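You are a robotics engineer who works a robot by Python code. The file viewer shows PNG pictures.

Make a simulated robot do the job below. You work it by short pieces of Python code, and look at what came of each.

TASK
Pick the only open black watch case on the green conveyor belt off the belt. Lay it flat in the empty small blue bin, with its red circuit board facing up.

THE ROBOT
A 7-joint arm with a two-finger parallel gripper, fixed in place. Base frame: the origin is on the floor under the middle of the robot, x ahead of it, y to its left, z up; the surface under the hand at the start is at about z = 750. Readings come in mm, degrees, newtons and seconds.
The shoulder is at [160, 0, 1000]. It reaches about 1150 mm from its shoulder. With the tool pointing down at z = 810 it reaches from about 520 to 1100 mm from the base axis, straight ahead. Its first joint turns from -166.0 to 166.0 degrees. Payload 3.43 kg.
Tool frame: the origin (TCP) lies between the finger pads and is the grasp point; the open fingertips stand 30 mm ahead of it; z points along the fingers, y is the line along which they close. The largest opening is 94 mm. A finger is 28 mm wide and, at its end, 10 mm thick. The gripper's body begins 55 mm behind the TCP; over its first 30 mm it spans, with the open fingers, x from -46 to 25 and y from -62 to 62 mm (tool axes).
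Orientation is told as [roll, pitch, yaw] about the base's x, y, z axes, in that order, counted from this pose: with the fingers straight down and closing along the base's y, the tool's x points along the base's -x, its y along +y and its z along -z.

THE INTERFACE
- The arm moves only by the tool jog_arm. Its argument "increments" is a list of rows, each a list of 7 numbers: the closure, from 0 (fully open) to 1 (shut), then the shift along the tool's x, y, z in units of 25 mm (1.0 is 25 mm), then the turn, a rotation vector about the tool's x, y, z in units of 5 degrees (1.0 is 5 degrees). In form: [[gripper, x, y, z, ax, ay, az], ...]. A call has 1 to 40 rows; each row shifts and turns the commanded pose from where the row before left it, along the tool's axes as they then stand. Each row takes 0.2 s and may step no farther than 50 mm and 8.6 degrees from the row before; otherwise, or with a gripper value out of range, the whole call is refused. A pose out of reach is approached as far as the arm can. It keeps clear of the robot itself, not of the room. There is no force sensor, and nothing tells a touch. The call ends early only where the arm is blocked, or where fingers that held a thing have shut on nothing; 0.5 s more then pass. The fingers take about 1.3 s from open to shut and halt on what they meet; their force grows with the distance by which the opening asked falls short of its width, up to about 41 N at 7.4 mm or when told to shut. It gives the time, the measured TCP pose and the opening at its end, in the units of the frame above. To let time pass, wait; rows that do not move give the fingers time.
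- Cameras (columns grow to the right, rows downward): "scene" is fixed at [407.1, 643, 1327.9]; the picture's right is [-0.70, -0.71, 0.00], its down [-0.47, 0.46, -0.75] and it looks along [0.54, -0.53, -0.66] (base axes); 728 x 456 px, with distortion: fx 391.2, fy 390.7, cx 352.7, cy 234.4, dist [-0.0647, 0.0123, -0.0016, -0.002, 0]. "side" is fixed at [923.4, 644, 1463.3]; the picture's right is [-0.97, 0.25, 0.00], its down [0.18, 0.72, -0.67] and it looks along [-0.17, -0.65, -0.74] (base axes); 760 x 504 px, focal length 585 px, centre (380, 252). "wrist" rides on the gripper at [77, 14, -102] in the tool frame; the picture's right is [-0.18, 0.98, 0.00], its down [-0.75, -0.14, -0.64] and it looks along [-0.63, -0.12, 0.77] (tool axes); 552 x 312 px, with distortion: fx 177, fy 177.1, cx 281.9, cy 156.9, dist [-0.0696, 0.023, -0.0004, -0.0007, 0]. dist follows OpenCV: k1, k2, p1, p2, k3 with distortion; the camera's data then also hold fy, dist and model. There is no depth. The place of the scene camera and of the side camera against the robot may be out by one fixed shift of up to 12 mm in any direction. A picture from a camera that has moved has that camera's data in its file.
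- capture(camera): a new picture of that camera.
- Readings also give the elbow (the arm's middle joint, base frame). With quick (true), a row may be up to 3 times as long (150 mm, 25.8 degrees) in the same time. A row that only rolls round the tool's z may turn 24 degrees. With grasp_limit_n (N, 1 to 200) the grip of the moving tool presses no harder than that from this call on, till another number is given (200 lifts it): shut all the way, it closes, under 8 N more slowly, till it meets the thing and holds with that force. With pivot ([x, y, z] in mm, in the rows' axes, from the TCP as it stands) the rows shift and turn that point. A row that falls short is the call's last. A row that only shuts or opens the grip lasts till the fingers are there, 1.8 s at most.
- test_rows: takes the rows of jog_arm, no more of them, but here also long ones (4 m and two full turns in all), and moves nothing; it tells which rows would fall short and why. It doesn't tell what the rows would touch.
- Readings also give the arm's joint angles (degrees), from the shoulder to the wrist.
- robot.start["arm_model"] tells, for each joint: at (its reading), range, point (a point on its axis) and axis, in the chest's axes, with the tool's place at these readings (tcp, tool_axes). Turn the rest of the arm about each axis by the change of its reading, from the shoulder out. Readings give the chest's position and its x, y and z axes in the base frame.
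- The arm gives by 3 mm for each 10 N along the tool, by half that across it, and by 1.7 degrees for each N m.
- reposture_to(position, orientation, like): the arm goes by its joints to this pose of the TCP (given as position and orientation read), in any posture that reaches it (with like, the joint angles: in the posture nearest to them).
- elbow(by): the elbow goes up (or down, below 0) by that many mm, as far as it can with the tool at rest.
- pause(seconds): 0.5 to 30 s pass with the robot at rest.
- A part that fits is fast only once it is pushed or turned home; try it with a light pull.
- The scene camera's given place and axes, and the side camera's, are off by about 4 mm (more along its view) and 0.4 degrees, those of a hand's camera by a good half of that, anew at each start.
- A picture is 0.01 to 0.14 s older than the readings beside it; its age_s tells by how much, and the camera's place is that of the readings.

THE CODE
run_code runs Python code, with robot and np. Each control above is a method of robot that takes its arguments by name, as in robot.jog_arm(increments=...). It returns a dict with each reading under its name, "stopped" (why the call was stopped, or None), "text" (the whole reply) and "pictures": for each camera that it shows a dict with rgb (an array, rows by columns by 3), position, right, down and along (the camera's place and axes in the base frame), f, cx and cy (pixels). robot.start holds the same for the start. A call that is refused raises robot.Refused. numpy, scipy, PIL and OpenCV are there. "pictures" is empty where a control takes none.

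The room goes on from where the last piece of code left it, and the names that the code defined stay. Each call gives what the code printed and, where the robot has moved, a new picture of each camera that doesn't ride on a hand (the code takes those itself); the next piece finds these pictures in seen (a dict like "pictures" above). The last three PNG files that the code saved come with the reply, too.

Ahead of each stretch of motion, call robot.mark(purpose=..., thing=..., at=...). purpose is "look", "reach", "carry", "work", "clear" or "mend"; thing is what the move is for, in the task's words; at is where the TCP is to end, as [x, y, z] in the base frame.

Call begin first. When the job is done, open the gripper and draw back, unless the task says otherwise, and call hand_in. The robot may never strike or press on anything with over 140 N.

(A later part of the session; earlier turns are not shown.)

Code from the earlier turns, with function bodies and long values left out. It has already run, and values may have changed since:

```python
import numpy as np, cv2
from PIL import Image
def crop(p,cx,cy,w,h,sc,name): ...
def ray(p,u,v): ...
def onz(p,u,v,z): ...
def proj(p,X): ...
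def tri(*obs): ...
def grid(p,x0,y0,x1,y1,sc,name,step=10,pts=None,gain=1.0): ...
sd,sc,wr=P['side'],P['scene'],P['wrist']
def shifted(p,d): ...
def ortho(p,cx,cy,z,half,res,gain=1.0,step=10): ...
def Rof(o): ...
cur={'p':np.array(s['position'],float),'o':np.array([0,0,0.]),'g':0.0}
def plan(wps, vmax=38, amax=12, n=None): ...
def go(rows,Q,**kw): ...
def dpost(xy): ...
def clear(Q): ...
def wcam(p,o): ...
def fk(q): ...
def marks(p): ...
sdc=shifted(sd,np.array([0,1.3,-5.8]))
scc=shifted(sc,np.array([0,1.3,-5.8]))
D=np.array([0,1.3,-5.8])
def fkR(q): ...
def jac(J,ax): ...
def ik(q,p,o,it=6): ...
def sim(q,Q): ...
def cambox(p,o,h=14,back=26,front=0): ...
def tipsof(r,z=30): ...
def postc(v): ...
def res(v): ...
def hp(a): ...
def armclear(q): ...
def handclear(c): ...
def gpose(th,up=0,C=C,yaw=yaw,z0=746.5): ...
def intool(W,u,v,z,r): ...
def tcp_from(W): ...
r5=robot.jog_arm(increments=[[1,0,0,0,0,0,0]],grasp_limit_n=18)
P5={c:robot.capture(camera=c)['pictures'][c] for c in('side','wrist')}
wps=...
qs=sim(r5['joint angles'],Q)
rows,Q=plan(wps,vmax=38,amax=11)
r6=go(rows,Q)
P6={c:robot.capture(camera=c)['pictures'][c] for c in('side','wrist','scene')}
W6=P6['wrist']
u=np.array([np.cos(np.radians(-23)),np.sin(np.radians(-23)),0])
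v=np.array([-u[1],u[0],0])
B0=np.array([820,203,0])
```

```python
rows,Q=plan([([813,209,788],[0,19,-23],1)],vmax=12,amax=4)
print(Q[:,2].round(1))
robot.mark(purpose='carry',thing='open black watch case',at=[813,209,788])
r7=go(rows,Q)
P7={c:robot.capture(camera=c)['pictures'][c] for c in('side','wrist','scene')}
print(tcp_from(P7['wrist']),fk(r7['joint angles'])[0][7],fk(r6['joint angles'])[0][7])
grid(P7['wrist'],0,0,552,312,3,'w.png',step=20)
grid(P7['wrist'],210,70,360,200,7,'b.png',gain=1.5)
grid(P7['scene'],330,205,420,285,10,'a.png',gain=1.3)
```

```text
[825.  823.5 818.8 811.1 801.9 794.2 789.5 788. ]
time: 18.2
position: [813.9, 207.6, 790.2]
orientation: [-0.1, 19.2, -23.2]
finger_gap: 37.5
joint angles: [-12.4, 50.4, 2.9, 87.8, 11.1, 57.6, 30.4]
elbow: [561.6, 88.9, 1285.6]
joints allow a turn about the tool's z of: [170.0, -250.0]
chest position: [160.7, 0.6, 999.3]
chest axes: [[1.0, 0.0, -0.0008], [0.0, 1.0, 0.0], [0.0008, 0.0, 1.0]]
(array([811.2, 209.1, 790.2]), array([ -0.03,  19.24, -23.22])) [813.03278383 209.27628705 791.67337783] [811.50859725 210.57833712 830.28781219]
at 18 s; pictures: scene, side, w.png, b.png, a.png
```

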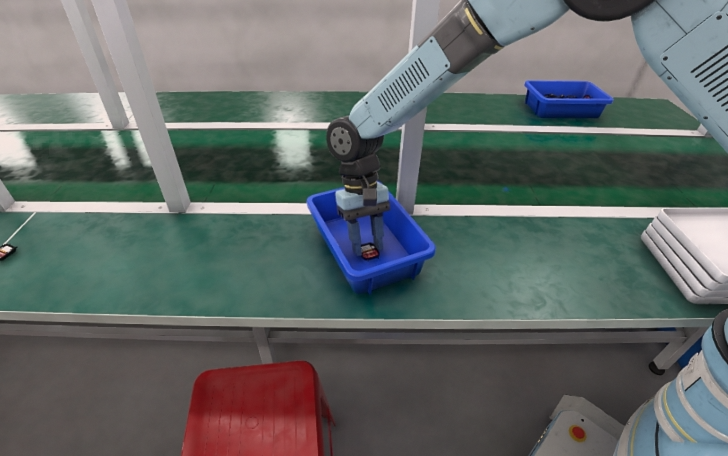

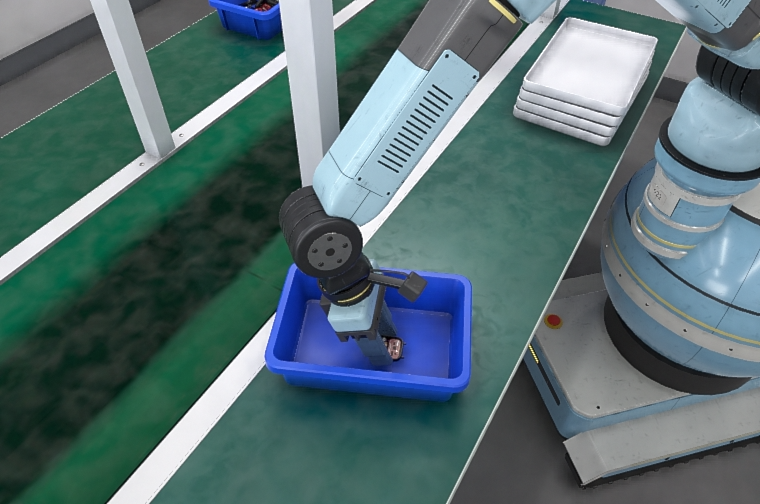

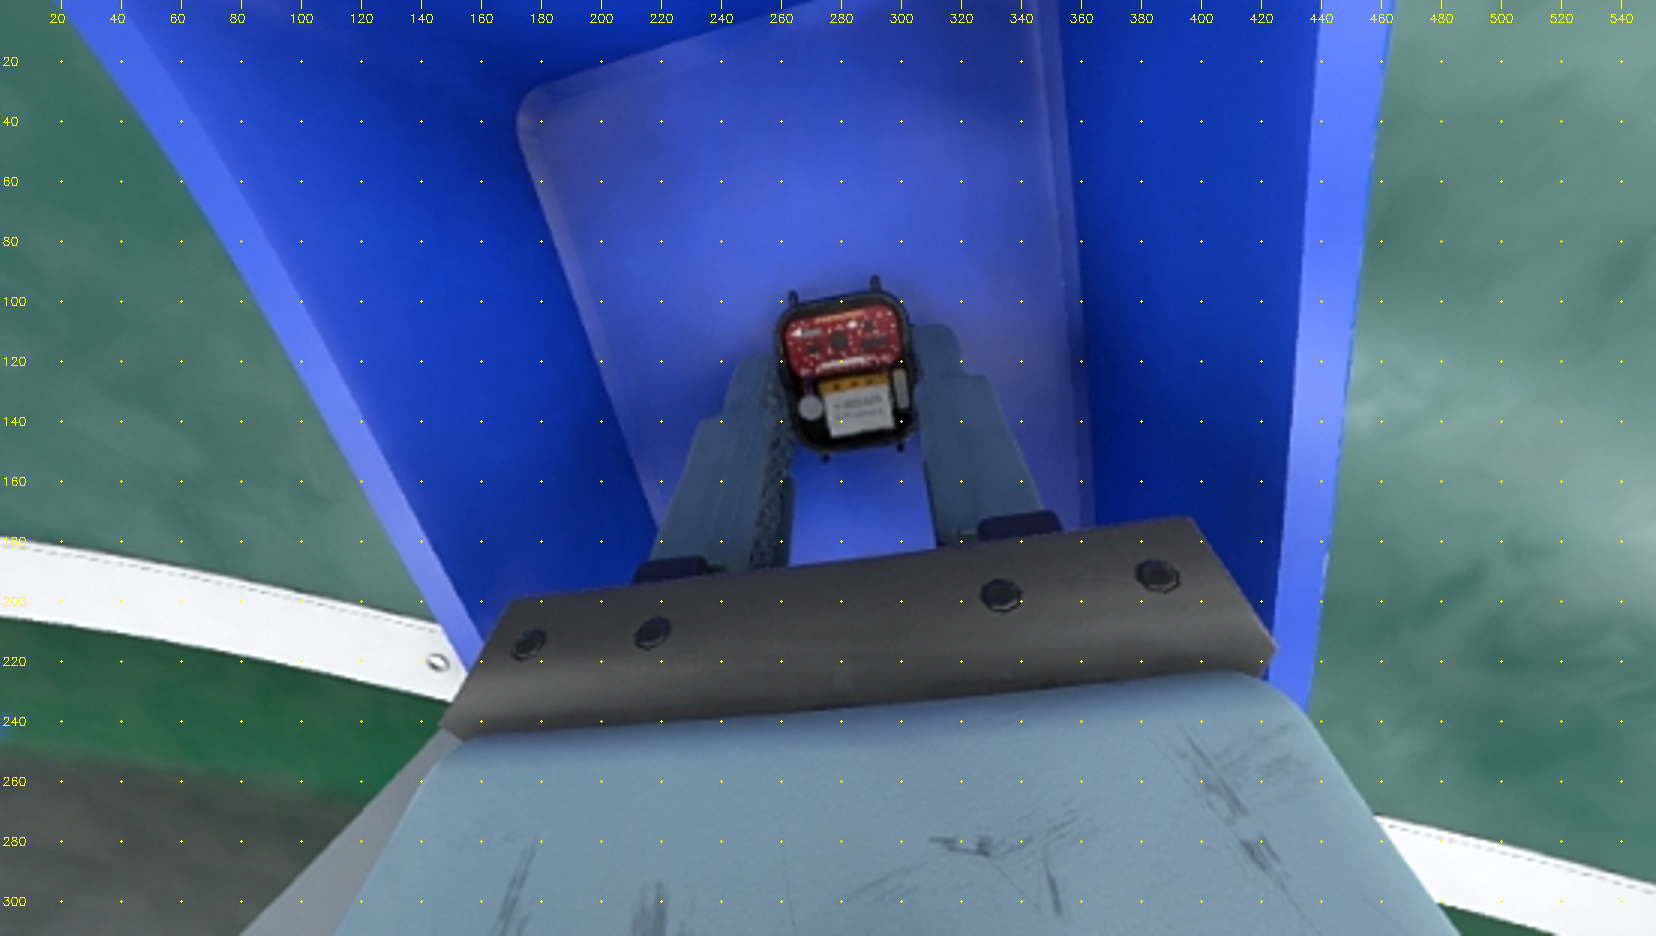

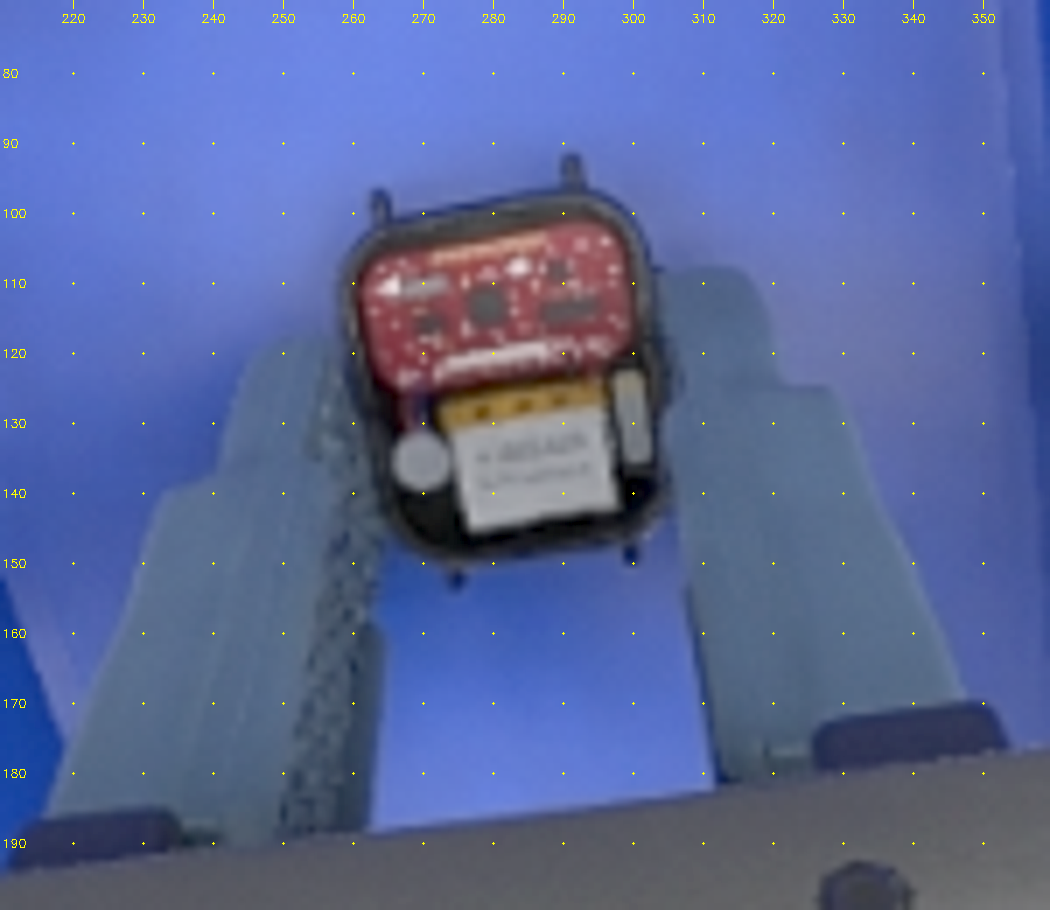

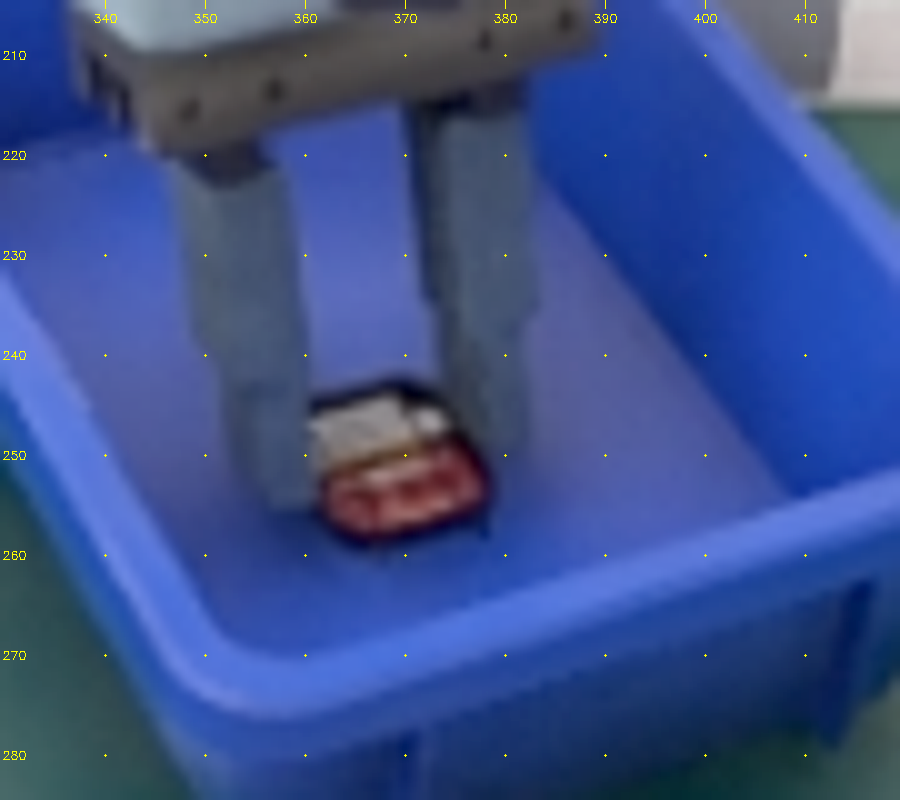

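```python
W7=P7['wrist']
def prof(W,z,vs,us=np.arange(-85,-35,1.)):
    U,V=np.meshgrid(us,vs,indexing='ij');X=B0+U[...,None]*u+V[...,None]*v+[0,0,z]
    uv=proj(W,X.reshape(-1,3)).astype(np.float32)
    return cv2.remap(W['rgb'].astype(np.float32),uv[:,0].reshape(U.shape),uv[:,1].reshape(U.shape),cv2.INTER_CUBIC)[...,0].mean(0)
vs=np.arange(-85,85,.1)
from scipy.ndimage import gaussian_filter1d as gf
for z in(750,754,758,762):
    out=[]
    for W in(W6,W7):
        g=gf(prof(W,z,vs),5,order=1);a=vs[np.argmax(g[:300])];b=vs[1400+np.argmin(g[1400:])];out+=[round(a,1),round(b,1),round(b-a,1)]
    g=gf(prof(sdc,z,vs),5,order=1);g2=gf(prof(wr,z,vs),5,order=1)
    print(z,np.array(out),'side',round(vs[np.argmax(g[:300])],1),'w0',round(vs[1400+np.argmin(g2[1400:])],1))
vv=np.arange(58,74,.5);print(np.c_[vv,prof(W7,758,vv),prof(W7,758,-vv)].round(1))
```

```text
750 [-75.1  66.7 141.8 -76.1  71.8 147.9] side -75.5 w0 76.9
754 [-73.3  65.7 139.  -73.8  70.4 144.2] side -72.6 w0 72.7
758 [-71.4  64.7 136.1 -71.5  69.1 140.6] side -69.6 w0 68.6
762 [-69.6  63.7 133.3 -69.2  67.7 136.9] side -66.7 w0 64.5
[[58.  46.1 52. ]
 [58.5 46.  51.8]
 [59.  46.1 51.6]
 [59.5 46.2 51.4]
 [60.  46.8 50.9]
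 [60.5 47.8 50.7]
 [61.  49.2 50.5]
 [61.5 50.8 50.4]
 [62.  52.4 50.4]
 [62.5 54.  50.6]
 [63.  56.1 51. ]
 [63.5 57.2 51.4]
 [64.  55.5 51.6]
 [64.5 50.9 52.2]
 [65.  46.1 53.2]
 [65.5 43.4 55.2]
 [66.  43.  58.4]
 [66.5 43.8 61.8]
 [67.  44.6 64.4]
 [67.5 45.5 66.1]
 [68.  45.6 67.2]
 [68.5 40.7 68.1]
 [69.  30.7 69.2]
 [69.5 21.3 70.7]
 [70.  14.5 71.2]
 [70.5 11.  67.7]
 [71.  10.1 57.1]
 [71.5 10.3 40.2]
 [72.  10.7 23.2]
 [72.5 11.  12.9]
 [73.  11.2  9.8]
 [73.5 11.6  9.8]]
at 18 s; pictures: none, as the robot has not moved
```

```python
rows,Q=plan([([813,209,786.2],[0,19,-23],1)],vmax=12,amax=4)
robot.mark(purpose='carry',thing='open black watch case',at=[813,209,786.2])
r8=go(rows,Q)
robot.mark(purpose='clear',thing='open black watch case',at=[775,222,935])
cur['g']=0.38
rows,Q=plan([([812,209,835],[0,17,-23],.38),([775,222,935],[0,10,-23],0.0)],vmax=32,amax=10)
qs=sim(r8['joint angles'],Q);print([int(armclear(q)) for q in qs],[int(handclear(c)) for c in Q])
r9=go([[0.38,0,0,0,0,0,0]]+rows,Q)
P9={c:robot.capture(camera=c)['pictures'][c] for c in('side','wrist','scene')}
grid(P9['wrist'],0,0,552,312,3,'w.png',step=20)
grid(P9['side'],340,315,440,390,10,'a.png',gain=1.2)
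Image.fromarray(np.hstack([ortho(P9['wrist'],803,213,761.5,40,8,1.5),ortho(shifted(P9['side'],D),803,213,761.5,40,8,1.5)])).save('b.png')
```

```text
time: 18.7
position: [813.9, 207.1, 790.1]
orientation: [0.0, 19.2, -23.1]
finger_gap: 37.5
joint angles: [-12.4, 50.4, 2.9, 87.9, 11.1, 57.5, 30.4]
elbow: [560.5, 90.5, 1283.0]
joints allow a turn about the tool's z of: [170.0, -250.0]
chest position: [160.6, 0.6, 999.3]
chest axes: [[1.0, 0.0, -0.0007], [0.0, 1.0, 0.0], [0.0007, 0.0, 1.0]]
[62, 63, 64, 66, 70, 78, 88, 97, 103, 106] [47, 47, 47, 47, 48, 51, 58, 66, 72, 75]
time: 21.5
position: [774.3, 221.7, 936.8]
orientation: [-0.1, 10.0, -23.1]
finger_gap: 92.2
joint angles: [-17.5, 33.8, 0.3, 96.0, 7.4, 58.1, 36.6]
elbow: [455.8, 95.8, 1393.9]
joints allow a turn about the tool's z of: [180.0, -260.0]
chest position: [160.6, 0.6, 999.3]
chest axes: [[1.0, 0.0, -0.0007], [0.0, 1.0, 0.0], [0.0007, 0.0, 1.0]]
at 21 s; pictures: scene, side, w.png, a.png, b.png
```

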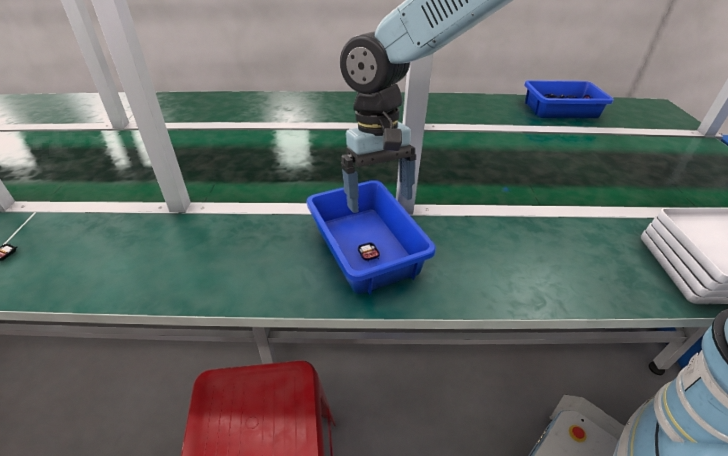

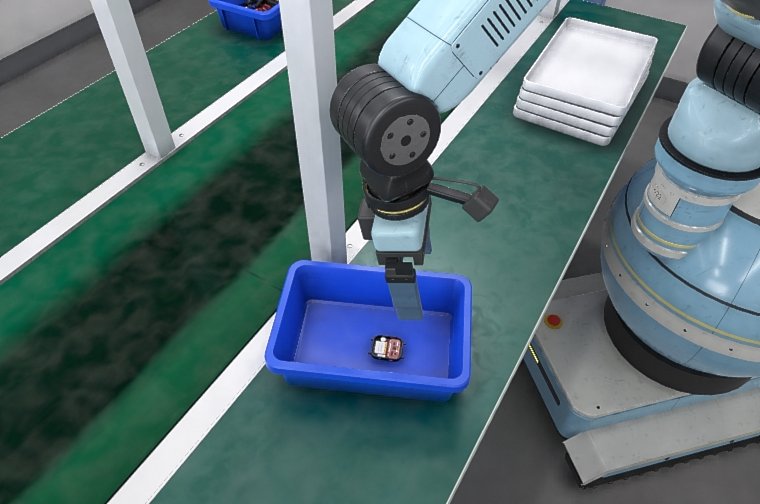

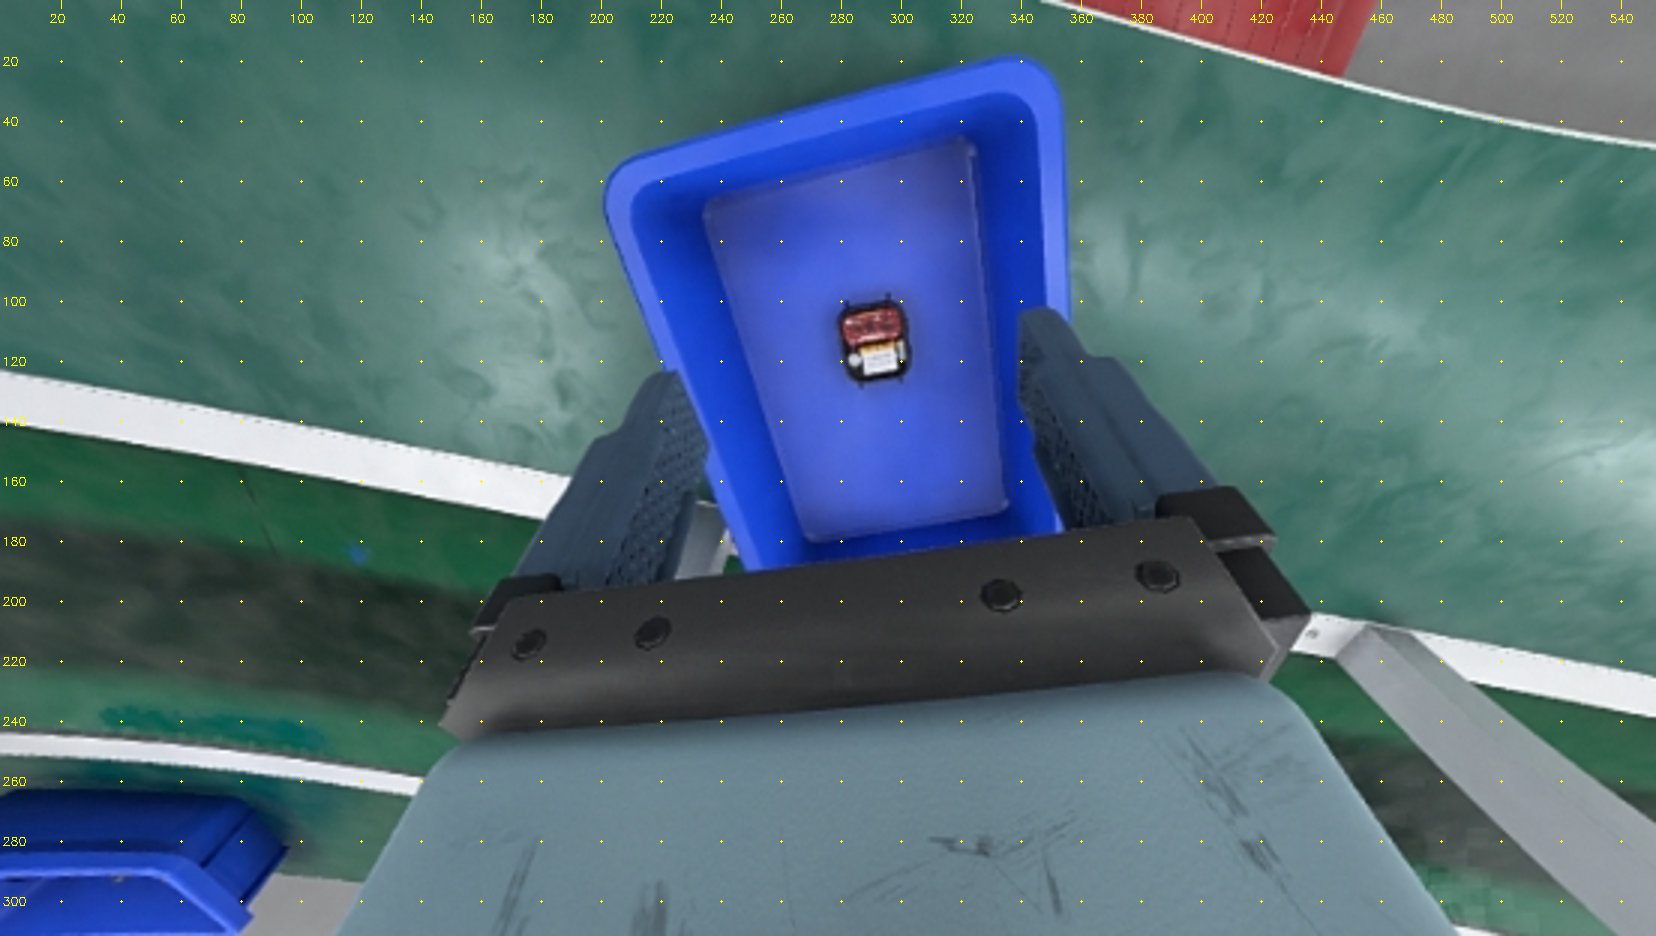

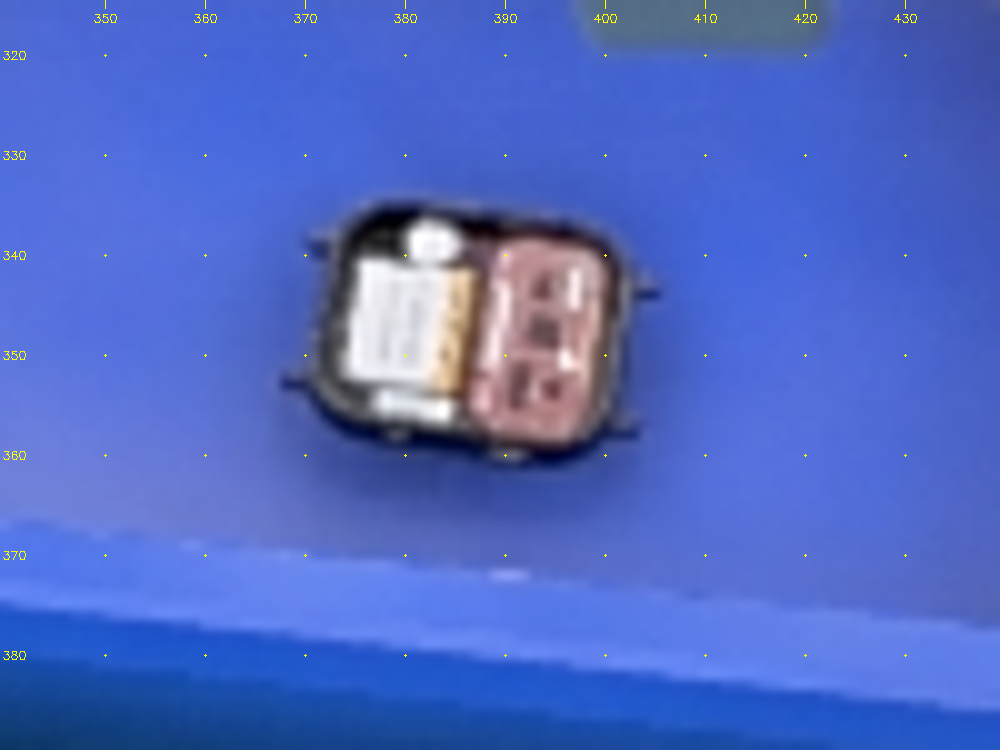

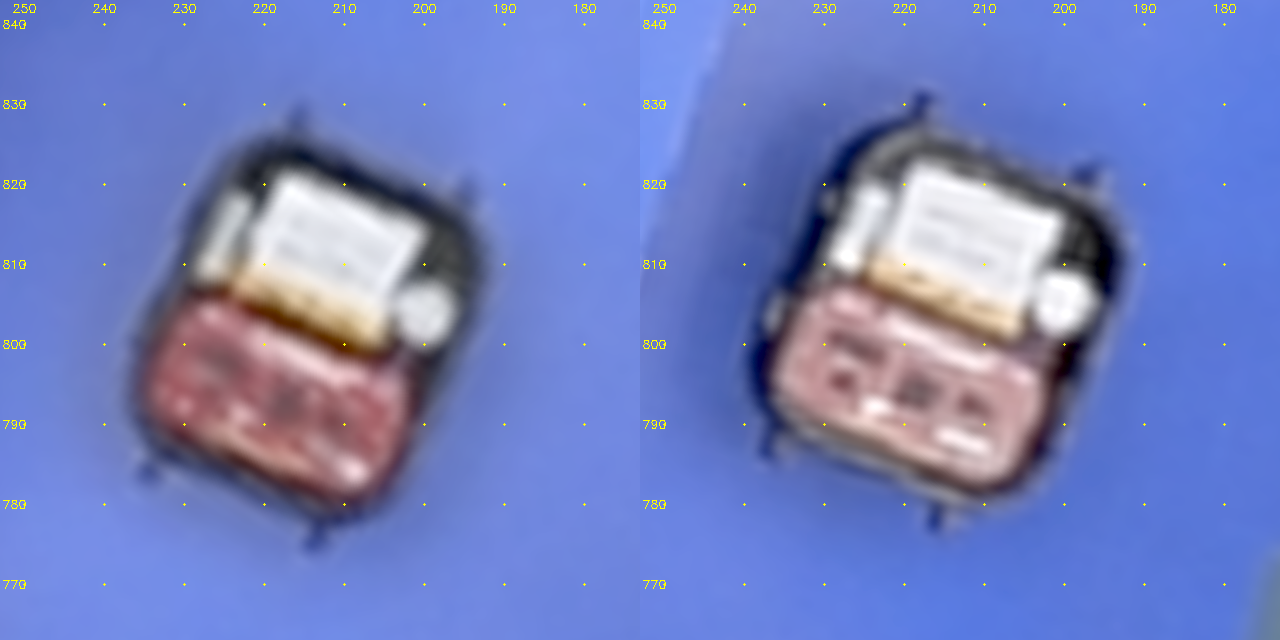

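Request:
hand_in()

```text
Handed in.
```

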